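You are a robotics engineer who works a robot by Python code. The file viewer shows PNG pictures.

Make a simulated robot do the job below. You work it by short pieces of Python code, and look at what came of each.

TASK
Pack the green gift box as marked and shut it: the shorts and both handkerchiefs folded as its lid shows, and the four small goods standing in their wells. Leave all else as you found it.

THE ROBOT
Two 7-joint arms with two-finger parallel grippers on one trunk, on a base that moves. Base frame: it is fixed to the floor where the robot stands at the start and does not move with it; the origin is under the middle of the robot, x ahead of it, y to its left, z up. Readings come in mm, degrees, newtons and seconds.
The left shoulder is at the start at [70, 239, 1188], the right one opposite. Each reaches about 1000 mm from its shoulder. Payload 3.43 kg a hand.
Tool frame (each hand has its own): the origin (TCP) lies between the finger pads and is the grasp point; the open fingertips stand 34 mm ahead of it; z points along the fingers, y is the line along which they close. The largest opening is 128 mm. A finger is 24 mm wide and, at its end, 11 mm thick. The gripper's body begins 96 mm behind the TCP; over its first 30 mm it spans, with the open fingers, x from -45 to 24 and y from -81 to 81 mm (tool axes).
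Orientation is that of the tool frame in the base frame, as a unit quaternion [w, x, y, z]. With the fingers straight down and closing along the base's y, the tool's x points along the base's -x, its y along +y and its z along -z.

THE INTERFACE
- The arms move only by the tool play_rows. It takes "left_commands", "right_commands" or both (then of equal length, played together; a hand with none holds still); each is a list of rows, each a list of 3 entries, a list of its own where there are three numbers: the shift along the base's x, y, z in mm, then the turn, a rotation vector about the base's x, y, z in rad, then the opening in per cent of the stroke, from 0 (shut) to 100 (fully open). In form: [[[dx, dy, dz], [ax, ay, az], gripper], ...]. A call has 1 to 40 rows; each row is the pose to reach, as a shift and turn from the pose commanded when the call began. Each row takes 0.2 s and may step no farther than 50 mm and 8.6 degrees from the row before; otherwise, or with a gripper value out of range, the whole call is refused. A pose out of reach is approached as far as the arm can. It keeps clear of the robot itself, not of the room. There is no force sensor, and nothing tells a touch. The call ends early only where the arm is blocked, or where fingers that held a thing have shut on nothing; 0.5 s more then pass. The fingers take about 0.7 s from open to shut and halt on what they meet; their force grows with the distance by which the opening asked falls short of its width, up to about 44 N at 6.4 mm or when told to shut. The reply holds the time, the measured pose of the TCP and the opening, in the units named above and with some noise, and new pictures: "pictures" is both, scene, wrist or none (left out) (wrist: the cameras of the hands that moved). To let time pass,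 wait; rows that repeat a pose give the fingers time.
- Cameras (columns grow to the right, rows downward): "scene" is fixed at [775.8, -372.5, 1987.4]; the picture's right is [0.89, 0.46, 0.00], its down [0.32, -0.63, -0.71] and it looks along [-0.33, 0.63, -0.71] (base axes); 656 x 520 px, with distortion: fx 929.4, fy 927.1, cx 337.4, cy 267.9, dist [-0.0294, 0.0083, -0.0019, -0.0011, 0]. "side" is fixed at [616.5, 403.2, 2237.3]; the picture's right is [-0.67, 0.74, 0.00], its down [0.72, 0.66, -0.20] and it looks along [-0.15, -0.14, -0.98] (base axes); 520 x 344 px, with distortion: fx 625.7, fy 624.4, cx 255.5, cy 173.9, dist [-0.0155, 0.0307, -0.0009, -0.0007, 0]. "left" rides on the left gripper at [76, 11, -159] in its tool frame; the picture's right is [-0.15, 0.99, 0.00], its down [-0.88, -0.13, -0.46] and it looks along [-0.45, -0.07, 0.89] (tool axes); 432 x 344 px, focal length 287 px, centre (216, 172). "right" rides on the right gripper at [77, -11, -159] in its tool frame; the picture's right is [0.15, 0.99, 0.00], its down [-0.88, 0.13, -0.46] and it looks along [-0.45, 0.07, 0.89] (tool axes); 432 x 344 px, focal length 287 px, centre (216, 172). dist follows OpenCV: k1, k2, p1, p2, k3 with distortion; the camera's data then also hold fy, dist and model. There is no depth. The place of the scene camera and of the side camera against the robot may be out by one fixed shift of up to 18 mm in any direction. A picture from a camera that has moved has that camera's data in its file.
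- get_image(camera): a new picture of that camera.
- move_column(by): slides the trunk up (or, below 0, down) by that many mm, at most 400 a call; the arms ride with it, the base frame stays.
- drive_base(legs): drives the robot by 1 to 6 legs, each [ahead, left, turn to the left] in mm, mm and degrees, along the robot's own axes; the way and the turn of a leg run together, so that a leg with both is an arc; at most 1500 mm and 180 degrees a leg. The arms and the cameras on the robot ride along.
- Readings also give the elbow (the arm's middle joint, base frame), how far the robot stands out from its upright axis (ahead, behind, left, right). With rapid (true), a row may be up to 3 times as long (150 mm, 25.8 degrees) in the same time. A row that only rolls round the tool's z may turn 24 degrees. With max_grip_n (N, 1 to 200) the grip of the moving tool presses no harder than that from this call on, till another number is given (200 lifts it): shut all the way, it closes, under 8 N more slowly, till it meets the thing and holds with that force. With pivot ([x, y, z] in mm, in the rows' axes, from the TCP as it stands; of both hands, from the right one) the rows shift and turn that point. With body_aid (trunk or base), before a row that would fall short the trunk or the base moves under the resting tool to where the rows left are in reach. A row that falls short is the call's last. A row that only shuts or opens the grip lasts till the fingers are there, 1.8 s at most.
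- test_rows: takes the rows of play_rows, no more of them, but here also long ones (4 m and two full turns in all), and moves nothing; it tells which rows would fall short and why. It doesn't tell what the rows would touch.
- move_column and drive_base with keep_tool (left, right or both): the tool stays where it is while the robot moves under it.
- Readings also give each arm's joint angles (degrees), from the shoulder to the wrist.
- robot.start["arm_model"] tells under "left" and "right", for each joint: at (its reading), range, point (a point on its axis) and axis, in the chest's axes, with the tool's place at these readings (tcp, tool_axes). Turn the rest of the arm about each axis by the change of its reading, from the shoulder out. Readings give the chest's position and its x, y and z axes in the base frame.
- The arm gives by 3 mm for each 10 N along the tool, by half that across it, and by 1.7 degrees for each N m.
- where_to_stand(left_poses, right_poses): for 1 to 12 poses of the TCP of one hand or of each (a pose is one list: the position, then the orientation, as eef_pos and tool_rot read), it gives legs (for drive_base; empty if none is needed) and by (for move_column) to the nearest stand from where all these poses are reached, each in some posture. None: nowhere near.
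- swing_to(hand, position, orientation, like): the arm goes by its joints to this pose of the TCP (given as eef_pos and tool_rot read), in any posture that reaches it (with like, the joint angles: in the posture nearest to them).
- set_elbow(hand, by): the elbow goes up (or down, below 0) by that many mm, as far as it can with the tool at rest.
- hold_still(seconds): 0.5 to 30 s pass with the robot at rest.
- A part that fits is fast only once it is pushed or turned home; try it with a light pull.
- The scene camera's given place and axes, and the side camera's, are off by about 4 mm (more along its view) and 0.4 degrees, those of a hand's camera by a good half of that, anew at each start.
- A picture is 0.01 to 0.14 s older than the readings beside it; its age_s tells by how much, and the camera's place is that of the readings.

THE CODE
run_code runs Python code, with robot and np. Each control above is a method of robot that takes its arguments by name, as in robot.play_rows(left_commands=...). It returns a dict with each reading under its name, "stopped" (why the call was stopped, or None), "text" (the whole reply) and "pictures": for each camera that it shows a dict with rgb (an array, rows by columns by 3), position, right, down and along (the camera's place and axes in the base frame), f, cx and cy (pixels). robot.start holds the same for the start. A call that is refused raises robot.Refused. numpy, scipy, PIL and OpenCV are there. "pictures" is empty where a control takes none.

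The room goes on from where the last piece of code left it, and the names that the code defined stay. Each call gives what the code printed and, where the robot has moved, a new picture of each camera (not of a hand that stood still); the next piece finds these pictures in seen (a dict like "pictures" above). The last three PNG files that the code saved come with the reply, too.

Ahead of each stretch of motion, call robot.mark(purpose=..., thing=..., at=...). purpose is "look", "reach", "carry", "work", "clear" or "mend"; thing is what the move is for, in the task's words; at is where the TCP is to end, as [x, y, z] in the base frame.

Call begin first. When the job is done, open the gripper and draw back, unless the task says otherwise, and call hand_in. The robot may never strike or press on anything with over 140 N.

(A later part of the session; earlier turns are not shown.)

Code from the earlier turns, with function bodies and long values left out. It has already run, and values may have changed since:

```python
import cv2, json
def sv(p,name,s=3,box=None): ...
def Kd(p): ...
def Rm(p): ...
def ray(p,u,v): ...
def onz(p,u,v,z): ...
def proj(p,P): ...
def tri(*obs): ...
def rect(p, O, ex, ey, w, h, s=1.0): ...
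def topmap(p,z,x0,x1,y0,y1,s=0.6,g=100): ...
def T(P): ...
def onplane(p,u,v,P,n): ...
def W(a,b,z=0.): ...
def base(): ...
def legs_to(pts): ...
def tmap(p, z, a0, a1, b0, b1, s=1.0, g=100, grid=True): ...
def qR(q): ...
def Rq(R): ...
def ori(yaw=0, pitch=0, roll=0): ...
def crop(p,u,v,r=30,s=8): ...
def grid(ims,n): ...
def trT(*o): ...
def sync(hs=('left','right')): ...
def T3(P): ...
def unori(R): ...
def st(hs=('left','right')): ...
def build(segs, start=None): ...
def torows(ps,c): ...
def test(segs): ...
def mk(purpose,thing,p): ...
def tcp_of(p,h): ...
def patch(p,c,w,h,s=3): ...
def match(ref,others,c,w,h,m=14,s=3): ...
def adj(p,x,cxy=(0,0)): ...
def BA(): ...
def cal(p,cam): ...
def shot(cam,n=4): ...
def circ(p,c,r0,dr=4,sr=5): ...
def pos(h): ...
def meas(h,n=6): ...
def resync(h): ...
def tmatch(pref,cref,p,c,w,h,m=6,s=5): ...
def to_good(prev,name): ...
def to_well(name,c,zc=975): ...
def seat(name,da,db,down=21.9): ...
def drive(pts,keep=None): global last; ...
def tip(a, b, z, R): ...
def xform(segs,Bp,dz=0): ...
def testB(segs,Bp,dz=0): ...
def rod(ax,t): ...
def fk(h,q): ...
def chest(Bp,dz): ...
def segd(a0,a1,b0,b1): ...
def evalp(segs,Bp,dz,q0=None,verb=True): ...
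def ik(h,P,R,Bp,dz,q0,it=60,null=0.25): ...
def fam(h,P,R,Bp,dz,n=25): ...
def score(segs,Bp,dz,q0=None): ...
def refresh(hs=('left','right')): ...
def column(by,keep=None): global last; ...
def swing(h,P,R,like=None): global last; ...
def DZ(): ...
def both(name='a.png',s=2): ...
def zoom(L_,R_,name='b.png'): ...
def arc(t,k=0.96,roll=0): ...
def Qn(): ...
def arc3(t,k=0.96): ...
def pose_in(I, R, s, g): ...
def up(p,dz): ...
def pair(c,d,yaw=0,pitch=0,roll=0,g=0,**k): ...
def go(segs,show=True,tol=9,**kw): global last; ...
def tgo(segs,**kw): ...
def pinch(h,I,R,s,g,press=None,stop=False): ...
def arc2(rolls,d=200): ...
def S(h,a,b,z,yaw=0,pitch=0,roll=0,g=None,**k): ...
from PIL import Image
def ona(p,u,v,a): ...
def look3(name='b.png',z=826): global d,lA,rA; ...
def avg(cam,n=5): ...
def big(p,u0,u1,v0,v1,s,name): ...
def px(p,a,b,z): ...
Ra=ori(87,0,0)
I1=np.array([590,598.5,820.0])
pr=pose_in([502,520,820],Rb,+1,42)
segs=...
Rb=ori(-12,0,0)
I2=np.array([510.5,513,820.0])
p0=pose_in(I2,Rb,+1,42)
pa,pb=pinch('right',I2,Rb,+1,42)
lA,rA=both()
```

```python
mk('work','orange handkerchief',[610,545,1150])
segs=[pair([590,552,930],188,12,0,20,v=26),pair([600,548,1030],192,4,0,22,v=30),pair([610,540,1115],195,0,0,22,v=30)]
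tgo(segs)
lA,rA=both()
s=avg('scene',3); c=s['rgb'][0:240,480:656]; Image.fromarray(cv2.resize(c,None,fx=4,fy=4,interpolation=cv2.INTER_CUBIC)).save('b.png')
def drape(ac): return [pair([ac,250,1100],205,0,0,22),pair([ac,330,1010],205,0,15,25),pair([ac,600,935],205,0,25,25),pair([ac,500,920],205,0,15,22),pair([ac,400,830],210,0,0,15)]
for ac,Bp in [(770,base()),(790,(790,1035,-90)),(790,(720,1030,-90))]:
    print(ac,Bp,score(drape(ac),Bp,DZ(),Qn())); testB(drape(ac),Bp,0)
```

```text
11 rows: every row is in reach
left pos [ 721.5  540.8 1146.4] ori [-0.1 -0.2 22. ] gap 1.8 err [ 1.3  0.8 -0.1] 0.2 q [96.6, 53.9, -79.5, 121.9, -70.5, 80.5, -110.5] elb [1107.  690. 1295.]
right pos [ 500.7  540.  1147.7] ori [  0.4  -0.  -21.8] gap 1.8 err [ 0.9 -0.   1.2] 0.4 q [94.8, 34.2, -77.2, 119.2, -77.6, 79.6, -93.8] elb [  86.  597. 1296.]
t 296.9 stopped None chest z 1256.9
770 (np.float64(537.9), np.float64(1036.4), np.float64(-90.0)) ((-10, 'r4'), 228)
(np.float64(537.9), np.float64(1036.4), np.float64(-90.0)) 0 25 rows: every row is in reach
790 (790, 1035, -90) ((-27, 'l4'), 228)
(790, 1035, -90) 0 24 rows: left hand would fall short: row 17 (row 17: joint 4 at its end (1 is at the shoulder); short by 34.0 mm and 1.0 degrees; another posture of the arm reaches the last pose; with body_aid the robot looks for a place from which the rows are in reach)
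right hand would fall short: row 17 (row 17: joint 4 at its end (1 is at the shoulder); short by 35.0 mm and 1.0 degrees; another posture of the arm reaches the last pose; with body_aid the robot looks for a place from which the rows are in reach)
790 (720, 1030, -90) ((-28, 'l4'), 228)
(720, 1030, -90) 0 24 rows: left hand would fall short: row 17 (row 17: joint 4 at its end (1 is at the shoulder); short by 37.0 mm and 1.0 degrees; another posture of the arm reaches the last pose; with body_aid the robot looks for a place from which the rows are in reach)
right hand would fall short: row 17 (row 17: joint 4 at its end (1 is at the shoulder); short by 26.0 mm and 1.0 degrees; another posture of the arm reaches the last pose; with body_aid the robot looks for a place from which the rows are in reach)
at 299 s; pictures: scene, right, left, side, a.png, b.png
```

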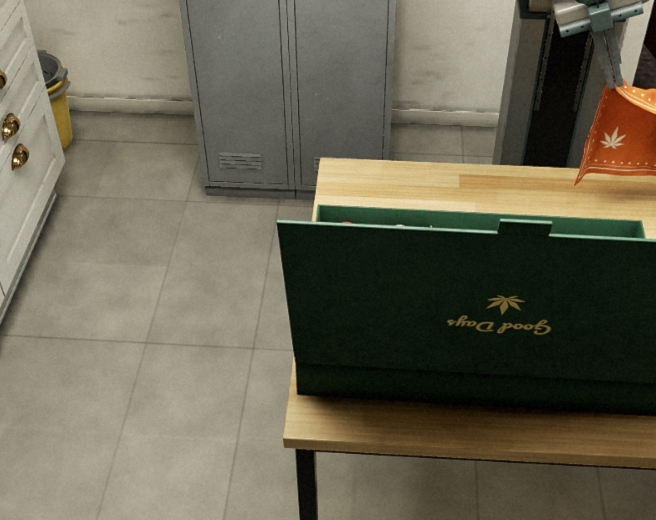

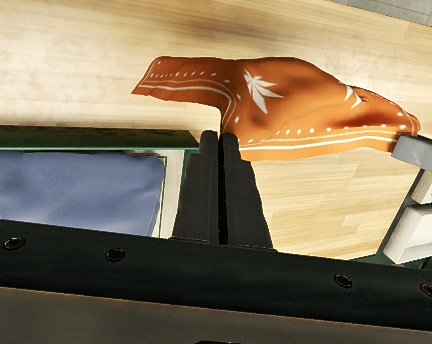

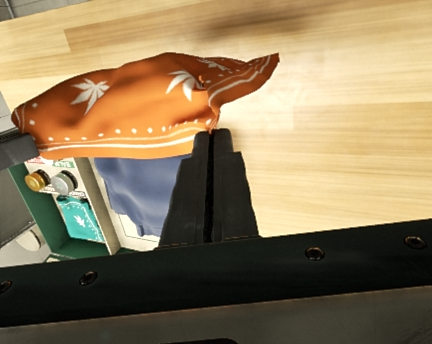

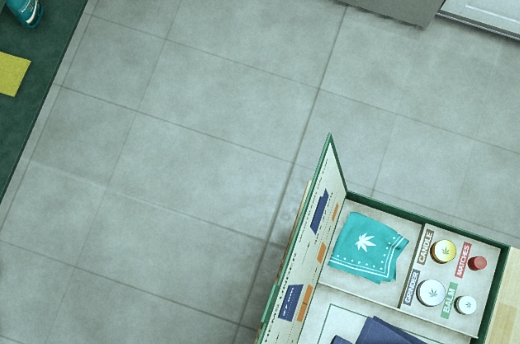

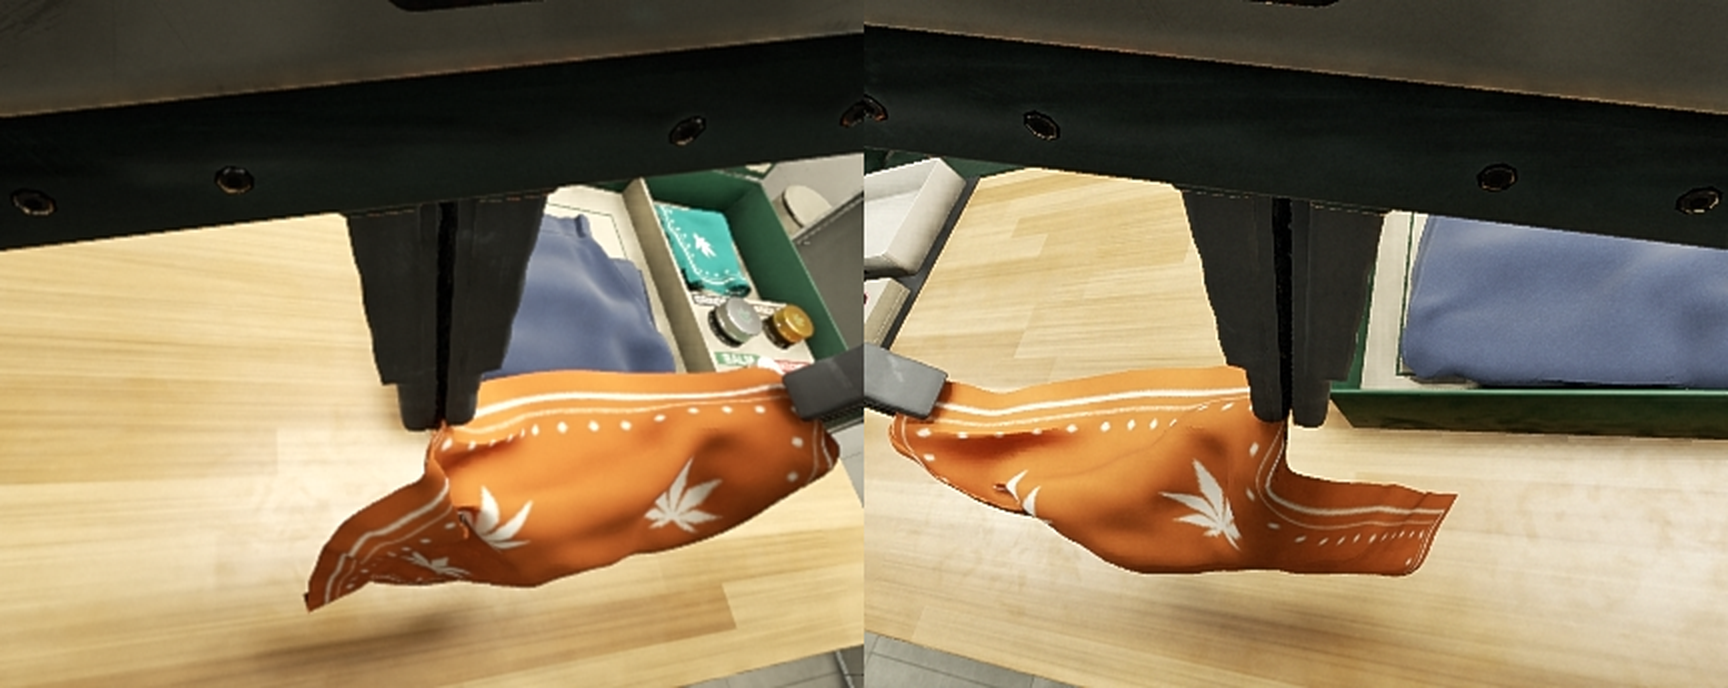

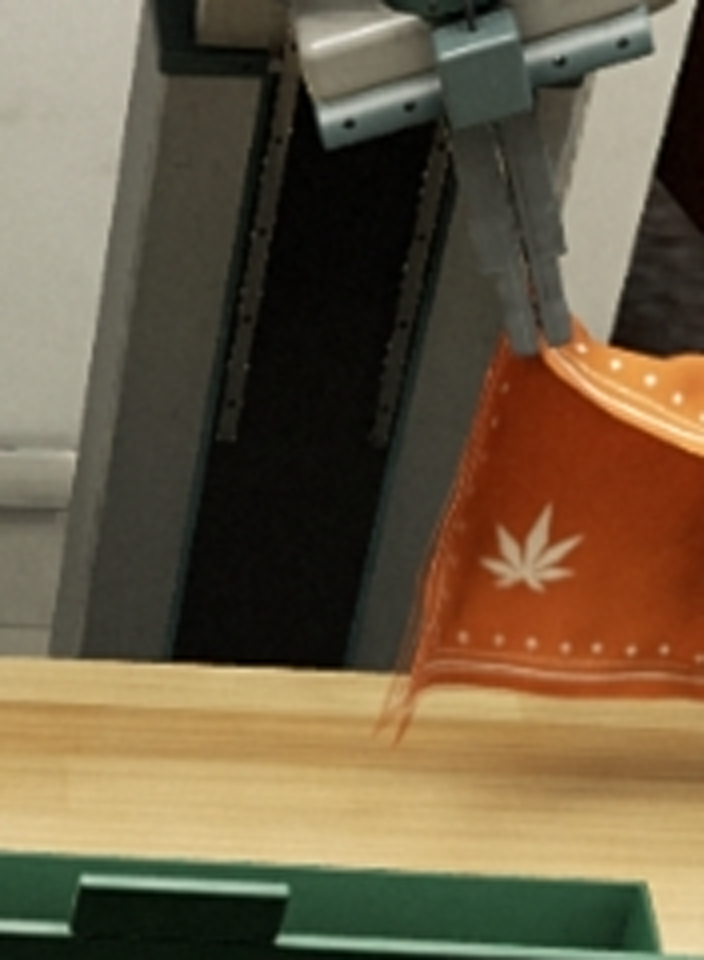

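```python
def drape1(ac,b0): return [pair([ac-30,520,1115],200,0,0,22,v=36),pair([ac,400,1110],203,0,3,22,v=36),pair([ac,b0,1090],205,0,5,22,v=34),pair([ac,b0+20,1064],205,0,10,22,v=16),pair([ac,b0+85,1052],205,0,15,22,v=20),pair([ac,b0+215,945],207,0,22,22,v=24),pair([ac,b0+285,932],208,0,25,22,v=20)]
for ac in (770,780):
    sg=drape1(ac,240)+[pair([ac,470,925],208,0,15,22),pair([ac,365,830],212,0,0,15),{**S('l',ac+260,470,950,0,0,30),**S('r',ac,425,822)}]
    print(ac,score(sg,base(),DZ(),Qn())); test(sg)
evalp(sg,base(),DZ(),Qn())
```

```text
770 ((0, 'l7'), 225)
43 rows: every row is in reach
780 ((0, 'l7'), 225)
43 rows: every row is in reach
    l e0 m27(j6) elb[1162, 771, 1282] r e0 m39(j4) elb[213, 551, 1336] d225
    l e0 m24(j7) elb[1124, 710, 1282] r e0 m32(j2) elb[266, 542, 1326] d228
    l e0 m1(j7) elb[997, 595, 1284] r e0 m13(j2) elb[403, 550, 1299] d230
    l e0 m8(j7) elb[1050, 631, 1256] r e0 m23(j2) elb[333, 537, 1282] d230
    l e0 m17(j7) elb[1115, 697, 1239] r e0 m31(j2) elb[272, 537, 1286] d230
    l e0 m28(j7) elb[1181, 822, 1207] r e0 m35(j2) elb[240, 541, 1221] d232
    l e0 m16(j4) elb[1200, 885, 1221] r e0 m23(j4) elb[251, 542, 1200] d233
    l e0 m27(j7) elb[1176, 813, 1194] r e0 m36(j2) elb[239, 543, 1204] d233
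    l e0 m16(j7) elb[1078, 674, 1154] r e0 m24(j2) elb[327, 549, 1153] d230
    l e0 m0(j7) elb[1142, 796, 1101] r e0 m0(j2) elb[495, 594, 1159] d281
at 300 s; pictures: scene, side
```

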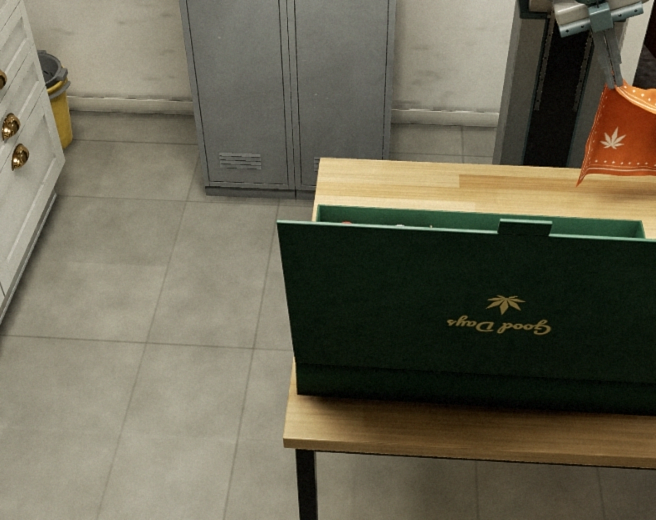

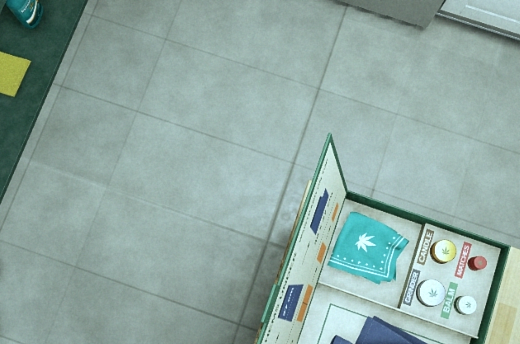

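```python
lA,rA=avg('left',3),avg('right',3)
big(lA,0,300,30,180,5.5,'a.png'); big(rA,120,432,30,180,5.5,'b.png')
def blobs(p):
    im=p['rgb'].astype(int); m=((im[...,2]>150)&(im[...,0]>200)).astype(np.uint8)
    orange=((im[...,0]-im[...,2])>110).astype(np.uint8)
    n,lab,stt,cen=cv2.connectedComponentsWithStats(m)
    out=[]
    for i in range(1,n):
        if 4<=stt[i,4]<=40:
            x,y,w,h=stt[i,:4]
            if orange[max(y-3,0):y+h+3,max(x-3,0):x+w+3].mean()>0.45: out.append(cen[i].round(1).tolist())
    return sorted(out)
print(blobs(lA)); print(blobs(rA))
```

```text
[[35.8, 181.0], [50.2, 138.4], [66.7, 138.4], [83.5, 138.0], [100.3, 134.4], [110.1, 138.6], [117.5, 130.7], [126.2, 138.3], [133.6, 130.4], [136.6, 138.3], [144.2, 138.2], [149.5, 130.0], [155.0, 137.8], [161.8, 136.7], [163.1, 128.4], [169.5, 127.0], [195.1, 121.1], [207.8, 121.5]]
[[236.1, 119.1], [249.9, 140.4], [262.8, 139.8], [277.5, 132.0], [287.2, 131.7], [298.5, 131.2], [301.6, 138.8], [311.4, 130.2], [328.3, 129.1], [346.0, 127.5], [364.8, 126.2], [383.1, 125.9], [399.7, 113.8], [402.2, 126.3], [406.5, 114.2]]
at 300 s; pictures: a.png, b.png
```

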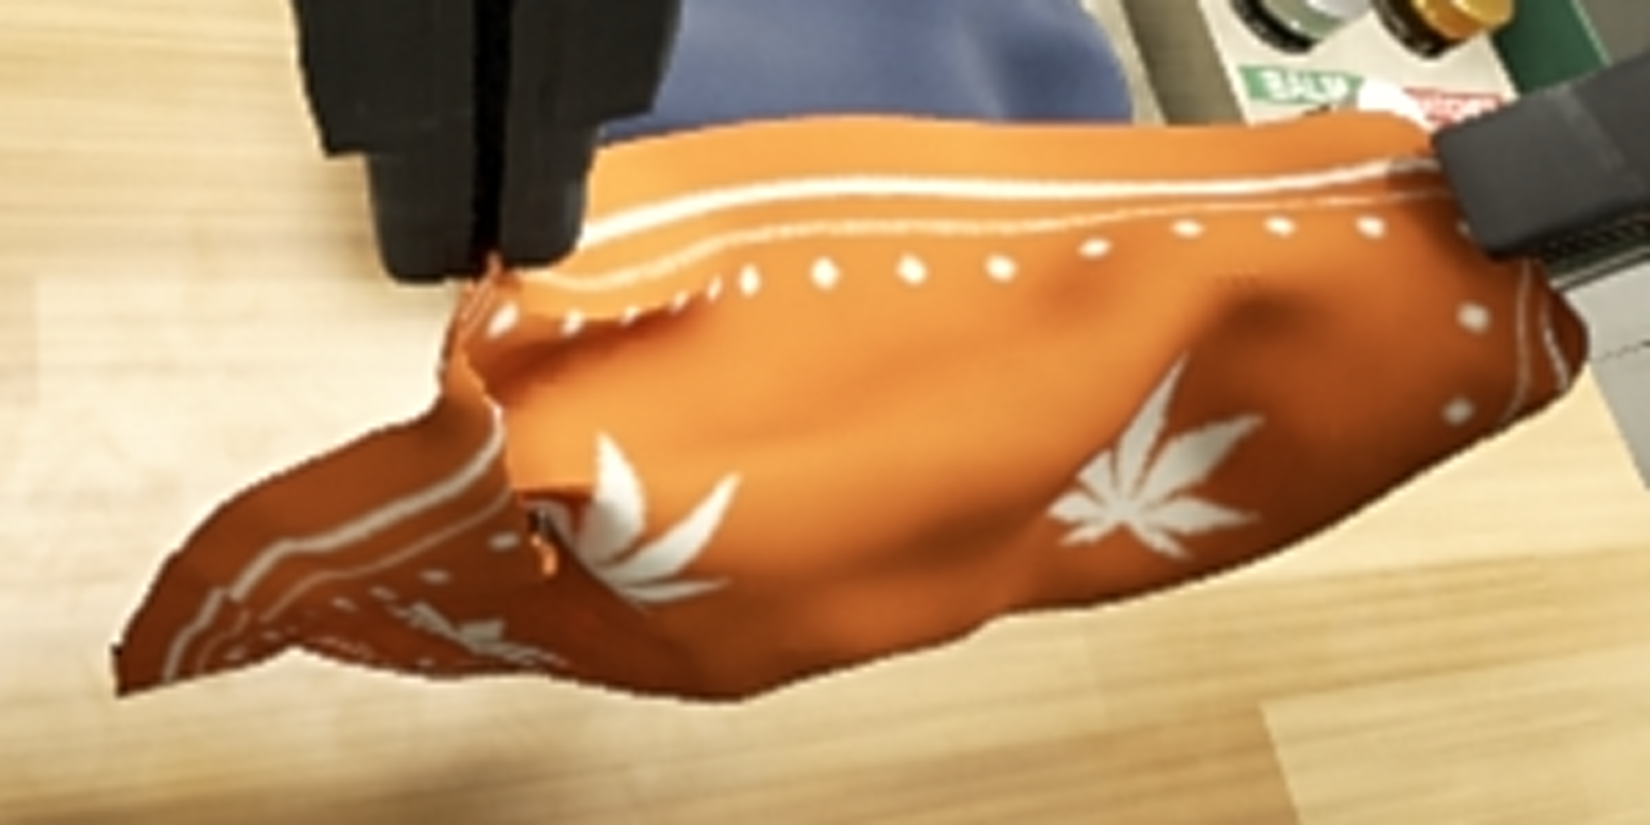

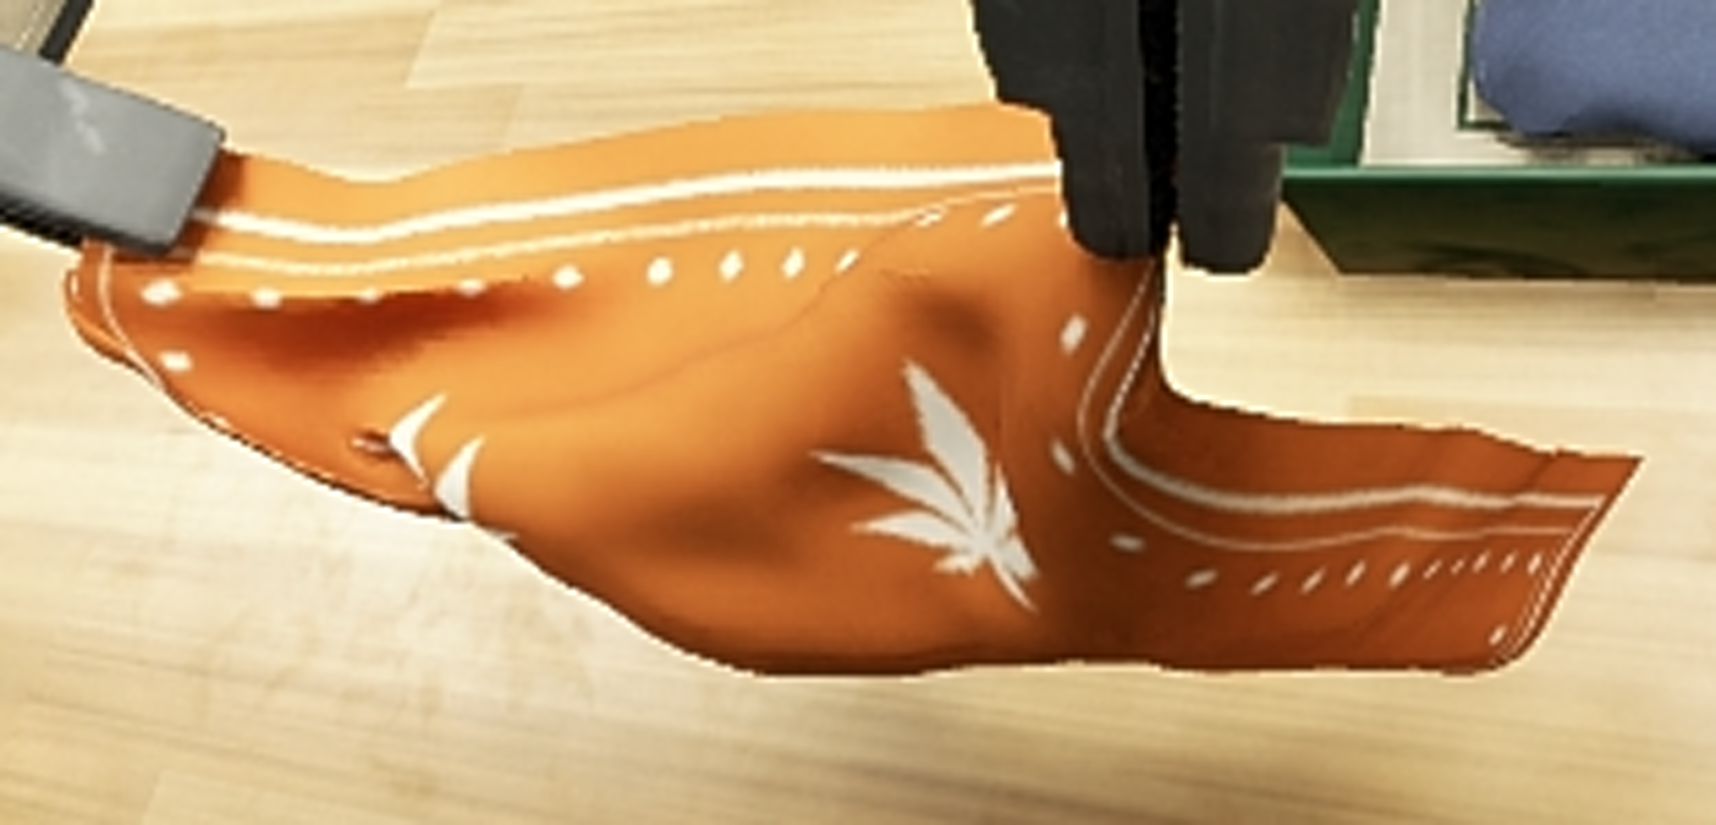

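```python
Ld=[(503,320),(572,322),(628,314),(680,300),(714,290),(750,278),(824,272),(912,268),(1000,268),(1187,228),(1280,226)]
Rd=[(160,293),(265,297),(370,295),(470,287),(566,277),(660,270),(730,265),(793,263),(848,260),(930,215),(998,213)]
P=[]
for (x,y),(x2,y2) in zip(Ld,Rd):
    X,e=trT((lA,299.5-x/5.5,179.5-y/5.5),(rA,431.5-x2/5.5,179.5-y2/5.5)); P.append(X); print(X,e)
P=np.array(P); print(np.linalg.norm(np.diff(P,axis=0),axis=1).round(1))
print(trT((lA,299.5-118/5.5,179.5-695/5.5),(lA,299.5-118/5.5,179.5-695/5.5)) if False else '')
print('bottom right corner', [T3(onz(rA,431.5-1643/5.5,179.5-457/5.5,z)).round() for z in (850,865,880)])
```

```text
[706.6, 557.8, 1113.4] [0.3, 0.3]
[692.1, 555.3, 1104.7] [0.2, 0.2]
[677.8, 551.4, 1095.8] [0.3, 0.3]
[663.5, 546.7, 1088.0] [0.4, 0.4]
[650.8, 541.7, 1079.1] [0.1, 0.1]
[637.4, 536.9, 1070.7] [0.3, 0.3]
[621.6, 535.8, 1070.7] [0.3, 0.3]
[605.0, 536.6, 1074.1] [0.4, 0.4]
[589.6, 538.2, 1079.2] [0.0, 0.0]
[562.6, 537.9, 1097.9] [0.0, 0.0]
[547.0, 540.0, 1103.8] [0.2, 0.2]
[17.1 17.3 17.  16.3 16.5 15.8 17.  16.3 32.8 16.8]

bottom right corner [array([489., 506., 850.]), array([487., 510., 865.]), array([485., 514., 880.])]
at 300 s; pictures: none, as the robot has not moved
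```

```python
ac=778; b0=245
mk('work','orange handkerchief',[ac,b0+285,965])
segs=[pair([ac-40,525,1118],208,0,0,22,v=36),pair([ac,430,1112],212,0,3,22,v=36),pair([ac,b0+25,1100],212,0,6,22,v=32),pair([ac,b0,1085],212,0,8,22,v=16),pair([ac,b0+22,1062],212,0,11,22,v=16),pair([ac,b0+85,1050],212,0,15,22,v=20),pair([ac,b0+215,945],212,0,22,22,v=24)]
tgo(segs)
lA,rA=both()
sv(np.hstack([tmap(p,822,600,960,200,520,2.3,50) for p in (lA,rA)]),'b.png',1)
```

```text
29 rows: every row is in reach
left pos [898.5 471.6 974.1] ori [ 0.1 22.1 22.2] gap 1.8 err [ 1.7 -0.2 -0.1] 0.2 q [73.9, 75.0, -83.8, 116.7, -94.8, 52.7, -143.6] elb [1185.  829. 1222.]
right pos [660.5 472.  975.7] ori [  0.3  21.9 -21.8] gap 1.8 err [1.3 0.2 1.5] 0.3 q [84.5, 13.2, -96.0, 110.4, -123.0, 66.7, -80.3] elb [ 235.  545. 1214.]
t 306.7 stopped None chest z 1257.5
at 307 s; pictures: scene, right, left, side, a.png, b.png
```

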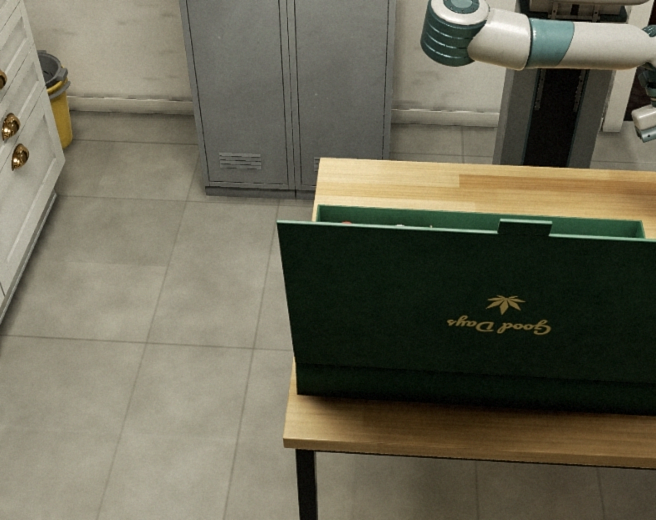

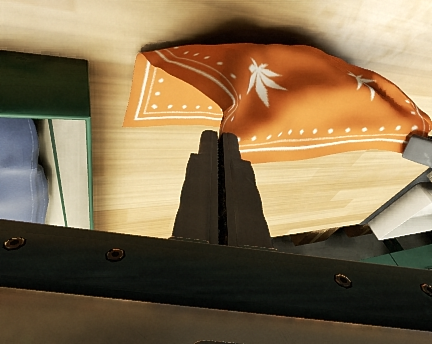

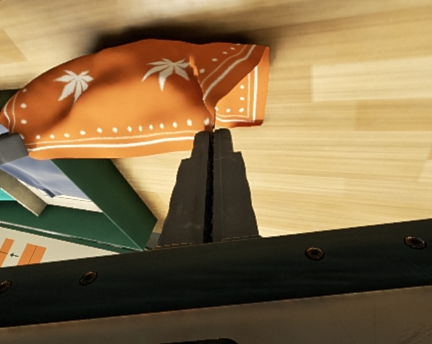

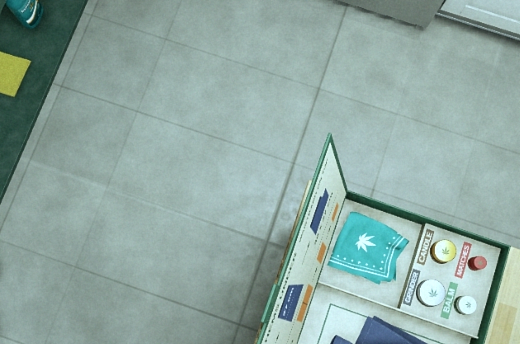

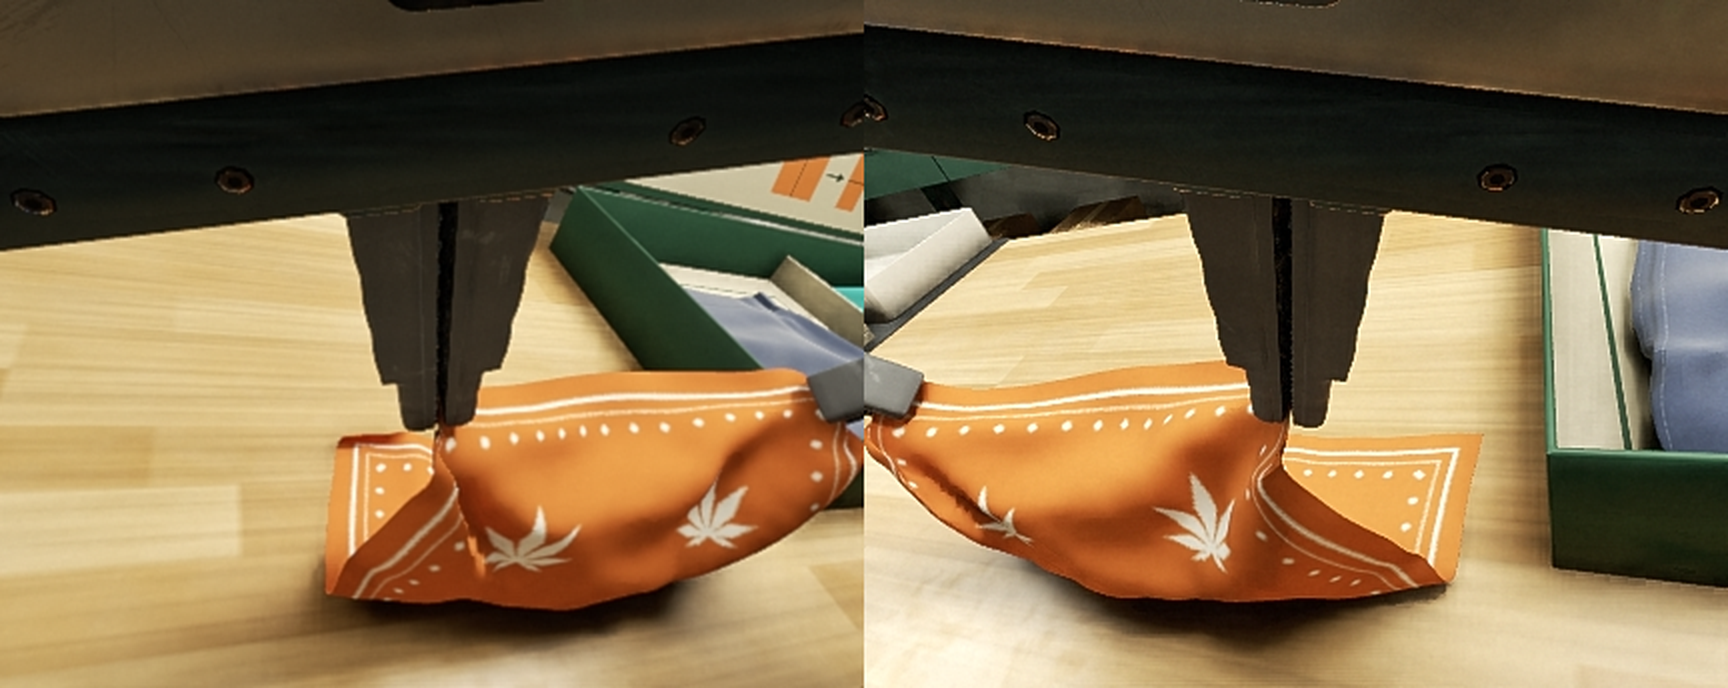

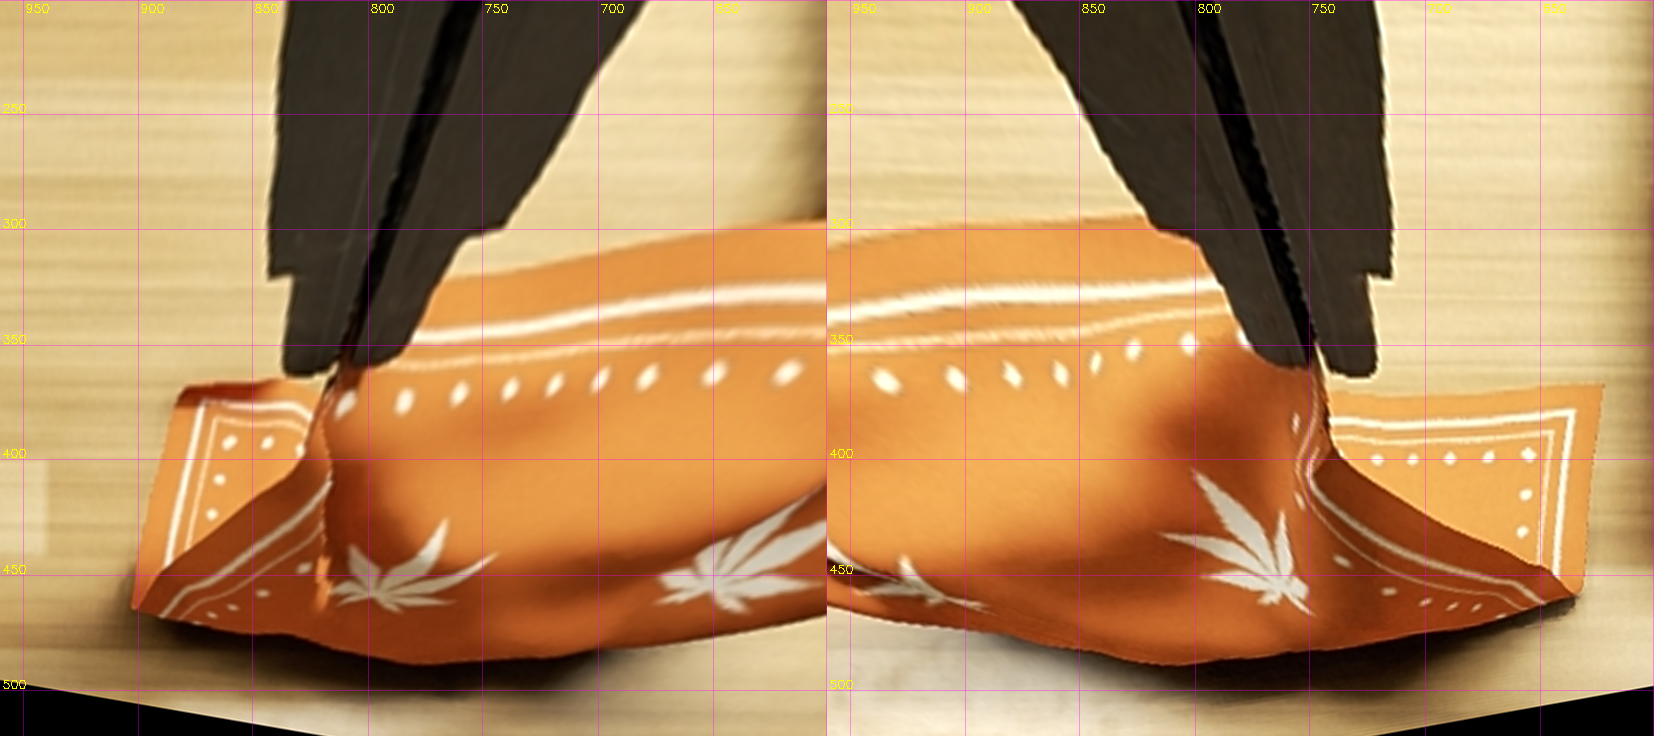

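```python
segs=[pair([776,505,935],213,0,24,22,v=22),pair([774,548,932],213,0,24,22,v=18)]
tgo(segs)
lA,rA=both()
sv(np.hstack([tmap(p,822,600,960,300,600,2.3,50) for p in (lA,rA)]),'b.png',1)
```

```text
6 rows: every row is in reach
left pos [894.2 560.9 961.6] ori [ 0.2 23.9 22.1] gap 1.8 err [0.9 0.1 0.8] 0.2 q [68.3, 84.7, -84.7, 131.3, -104.6, 47.1, -135.9] elb [1202.  898. 1234.]
right pos [655.7 561.6 962.2] ori [  0.1  24.1 -21.8] gap 1.8 err [1.  0.8 1.4] 0.2 q [81.5, 11.5, -98.2, 124.7, -133.5, 76.6, -66.0] elb [ 246.  546. 1190.]
t 308.4 stopped None chest z 1257.5
at 309 s; pictures: scene, right, left, side, a.png, b.png
```

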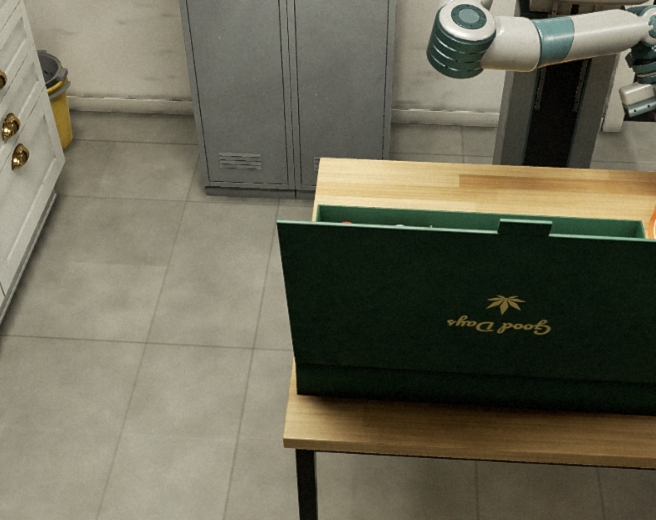

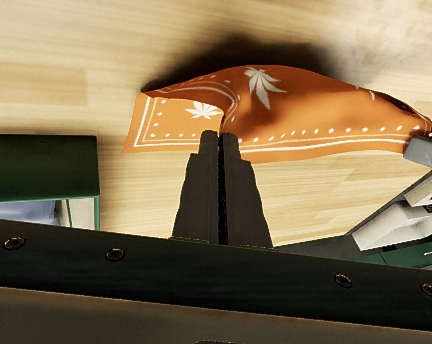

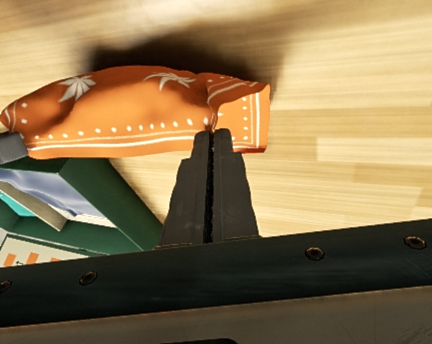

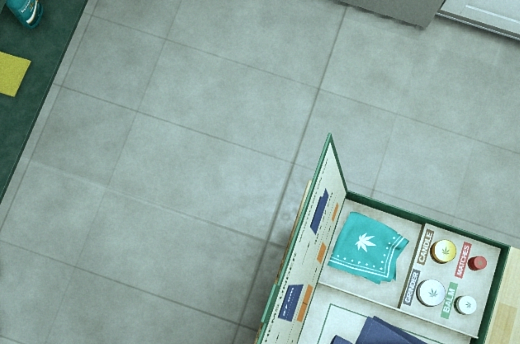

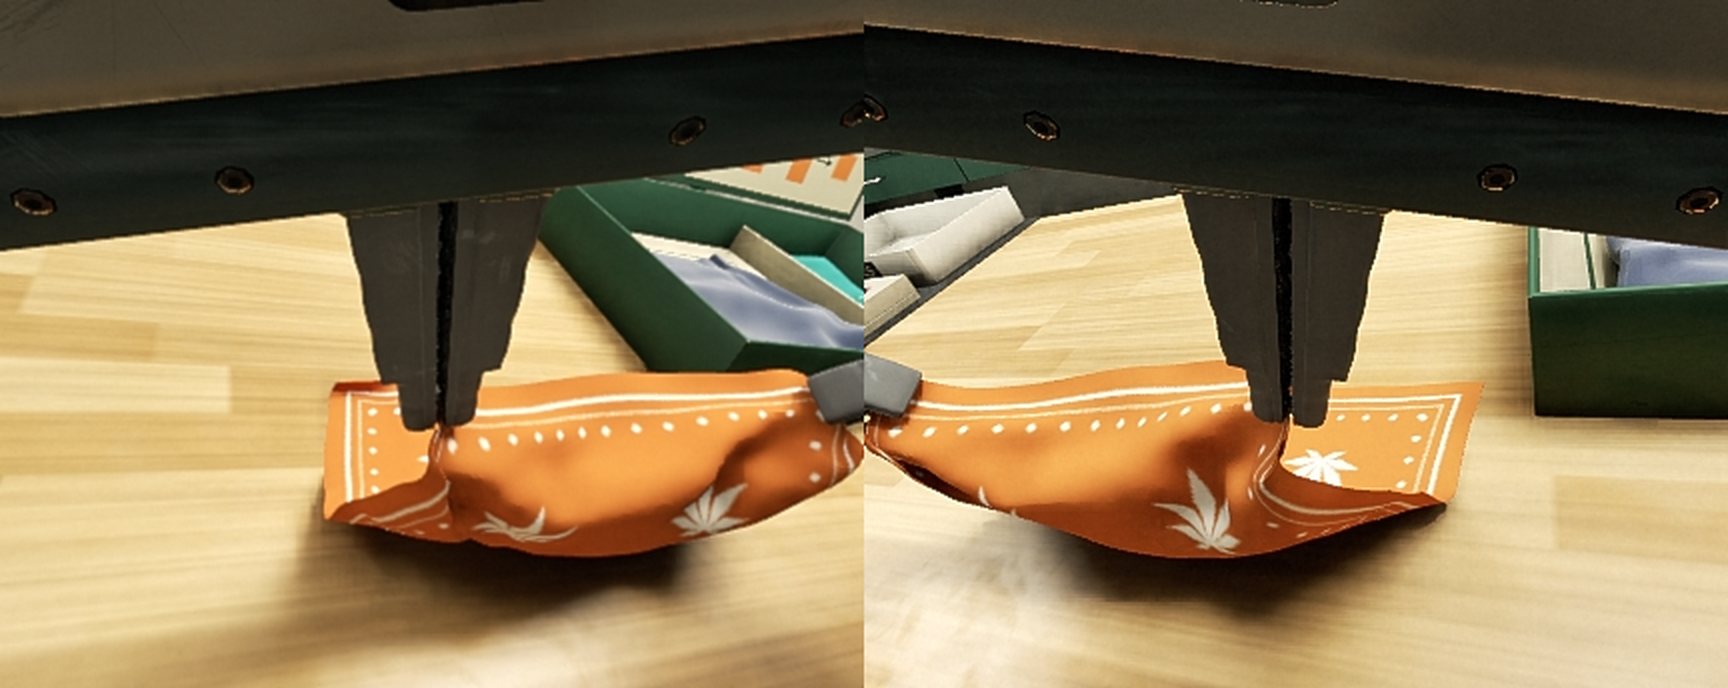

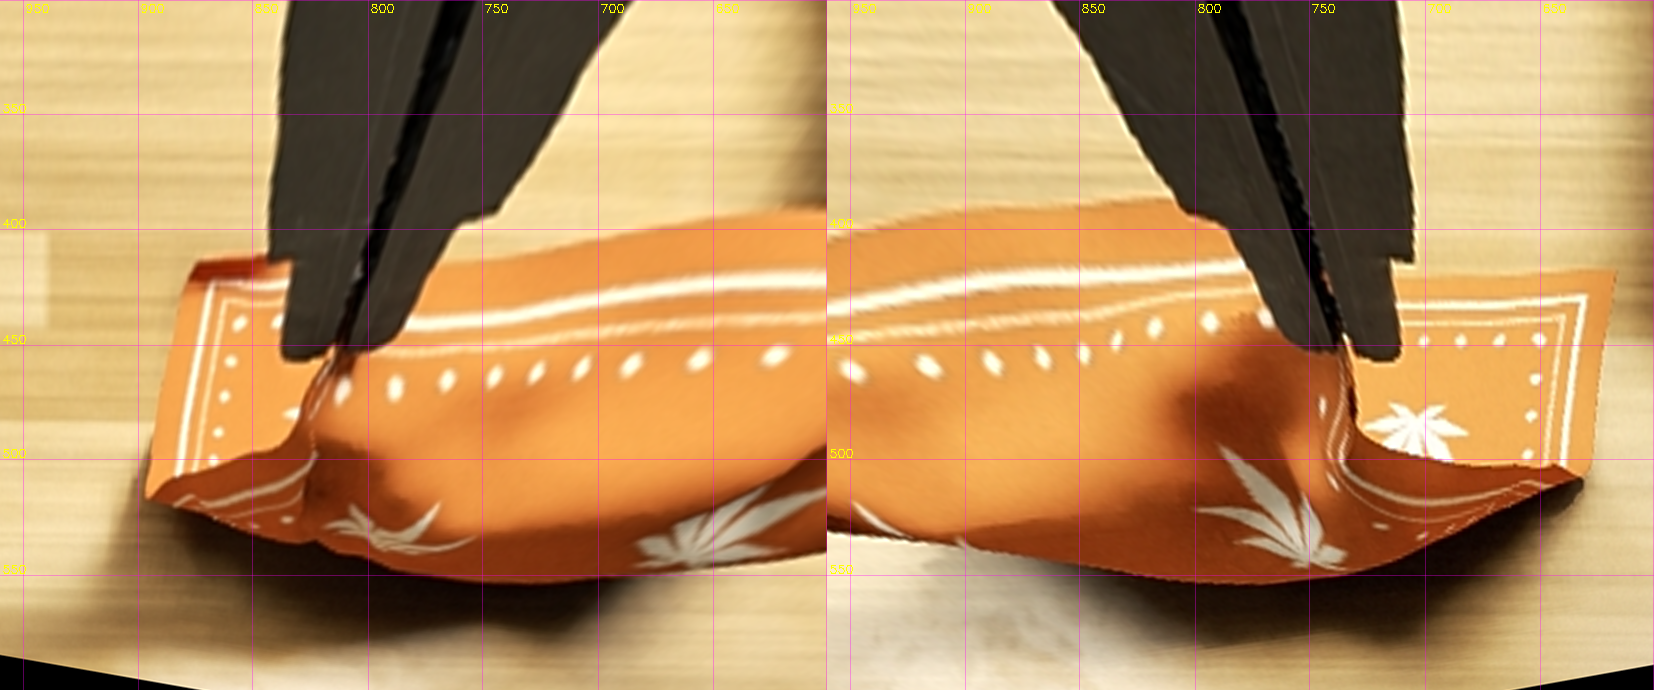

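```python
print('box corner',T3(onz(rA,98.5,196,898)).round(1),T3(onz(rA,97,136.5,821)).round(1))
mk('work','orange handkerchief',[750,446,900])
def PR(a,b,z,d,p,rl,rr,db=0,**k): return {**S('l',a+d/2,b-db,z,0,p,rl,0),**S('r',a-d/2,b+db,z,0,p,rr,0),**k}
segs=[PR(770,530,935,213,20,22,-18,v=20),PR(763,498,923,213,15,22,-13,v=20),PR(756,467,900,214,9,22,-8,1,v=20),PR(751,446,868,215,4,21,-4,2,v=20)]
tgo(segs)
lA,rA=both()
sv(np.hstack([tmap(p,822,580,940,350,620,2.3,50) for p in (lA,rA)]),'b.png',1)
```

```text
box corner [588.6 441.6 898. ] [590.5 443.5 821. ]
10 rows: every row is in reach
left pos [872.1 446.7 899.9] ori [-0.1  4.4 20.9] gap 1.8 err [1.4 0.5 0.2] 0.4 q [72.5, 61.4, -86.7, 100.2, -85.8, 63.4, -146.1] elb [1140.  743. 1190.]
right pos [642.1 451.6 902.9] ori [ 0.2  4.2 -4.1] gap 1.8 err [0.9 1.2 1.1] 0.3 q [82.2, 4.8, -97.9, 87.5, -101.5, 76.6, -95.7] elb [ 297.  541. 1196.]
t 311.2 stopped None chest z 1258.0
at 311 s; pictures: scene, right, left, side, a.png, b.png
```

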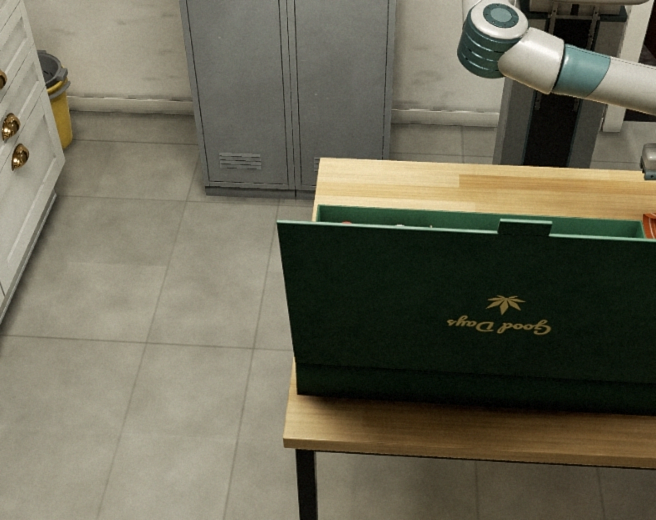

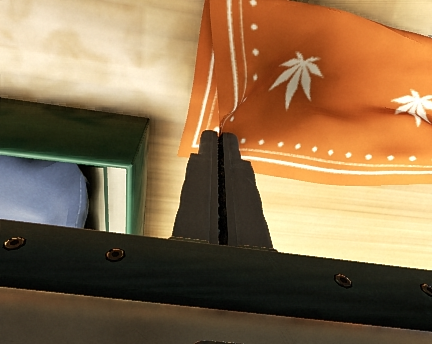

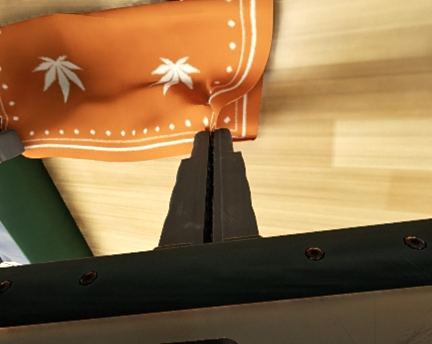

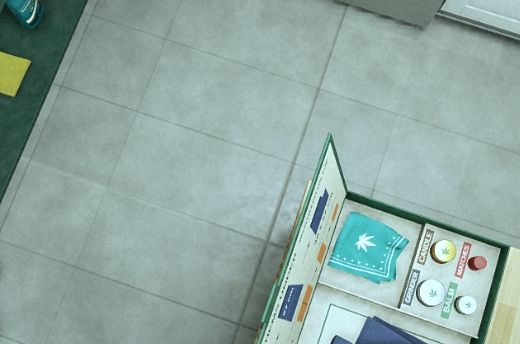

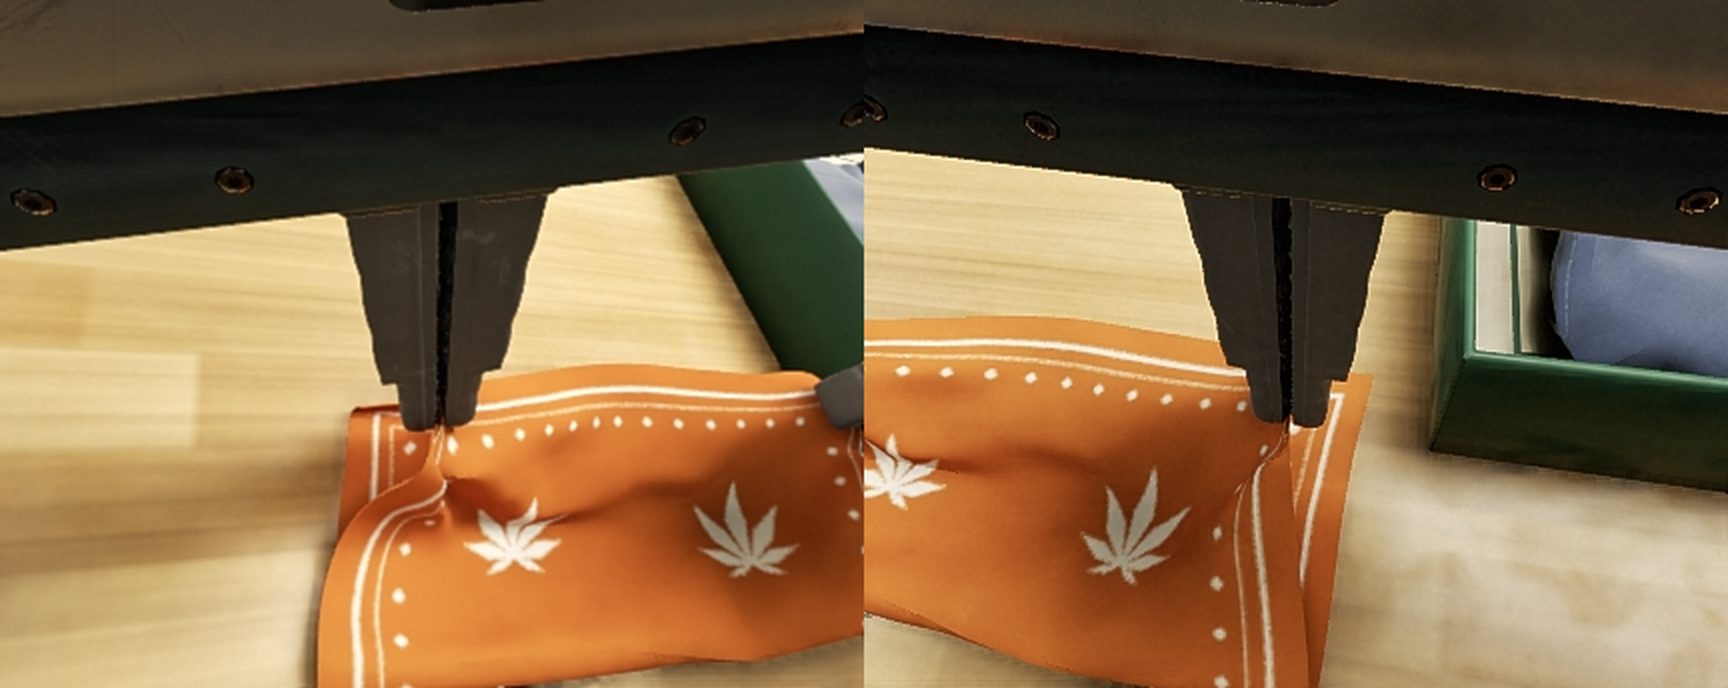

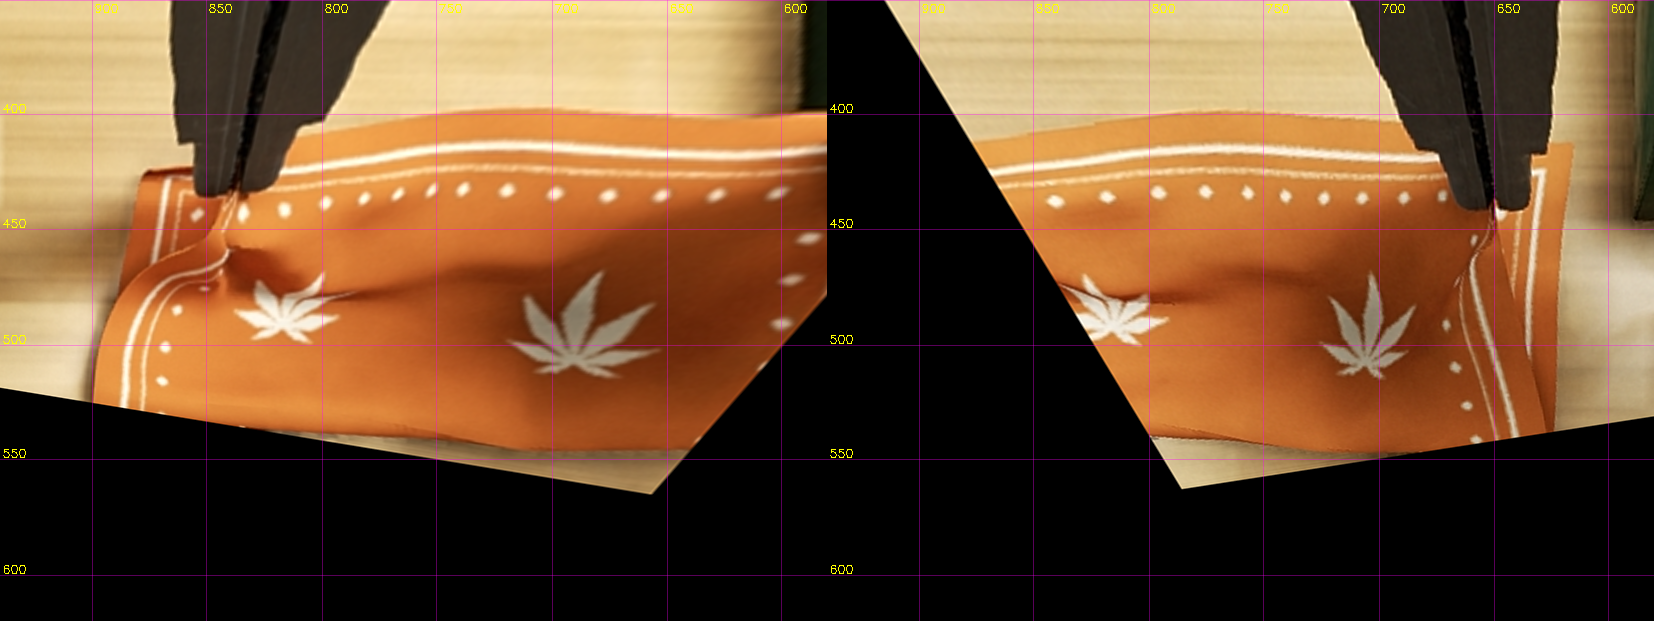

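```python
mk('work','orange handkerchief',[750,425,863])
segs=[PR(750,431,846,216,1,19,-1,0,v=14),PR(750,425,830,216,0,17,0,0,v=9)]
tgo(segs)
lA,rA=both()
sv(np.hstack([tmap(p,824,580,940,350,620,2.3,50) for p in (lA,rA)]),'b.png',1)
```

```text
5 rows: every row is in reach
left pos [869.2 425.1 862.6] ori [ 0.3  0.1 17.3] gap 1.8 err [1.2 0.1 0.1] 0.4 q [71.6, 55.2, -88.3, 91.8, -86.6, 66.6, -146.6] elb [1112.  708. 1174.]
right pos [643.2 425.7 865. ] ori [0.3 0.1 0.1] gap 1.8 err [1.2 0.7 1. ] 0.3 q [79.6, 0.0, -99.1, 73.6, -97.8, 78.4, -105.1] elb [ 333.  546. 1176.]
t 312.9 stopped None chest z 1258.0
at 313 s; pictures: scene, right, left, side, a.png, b.png
```

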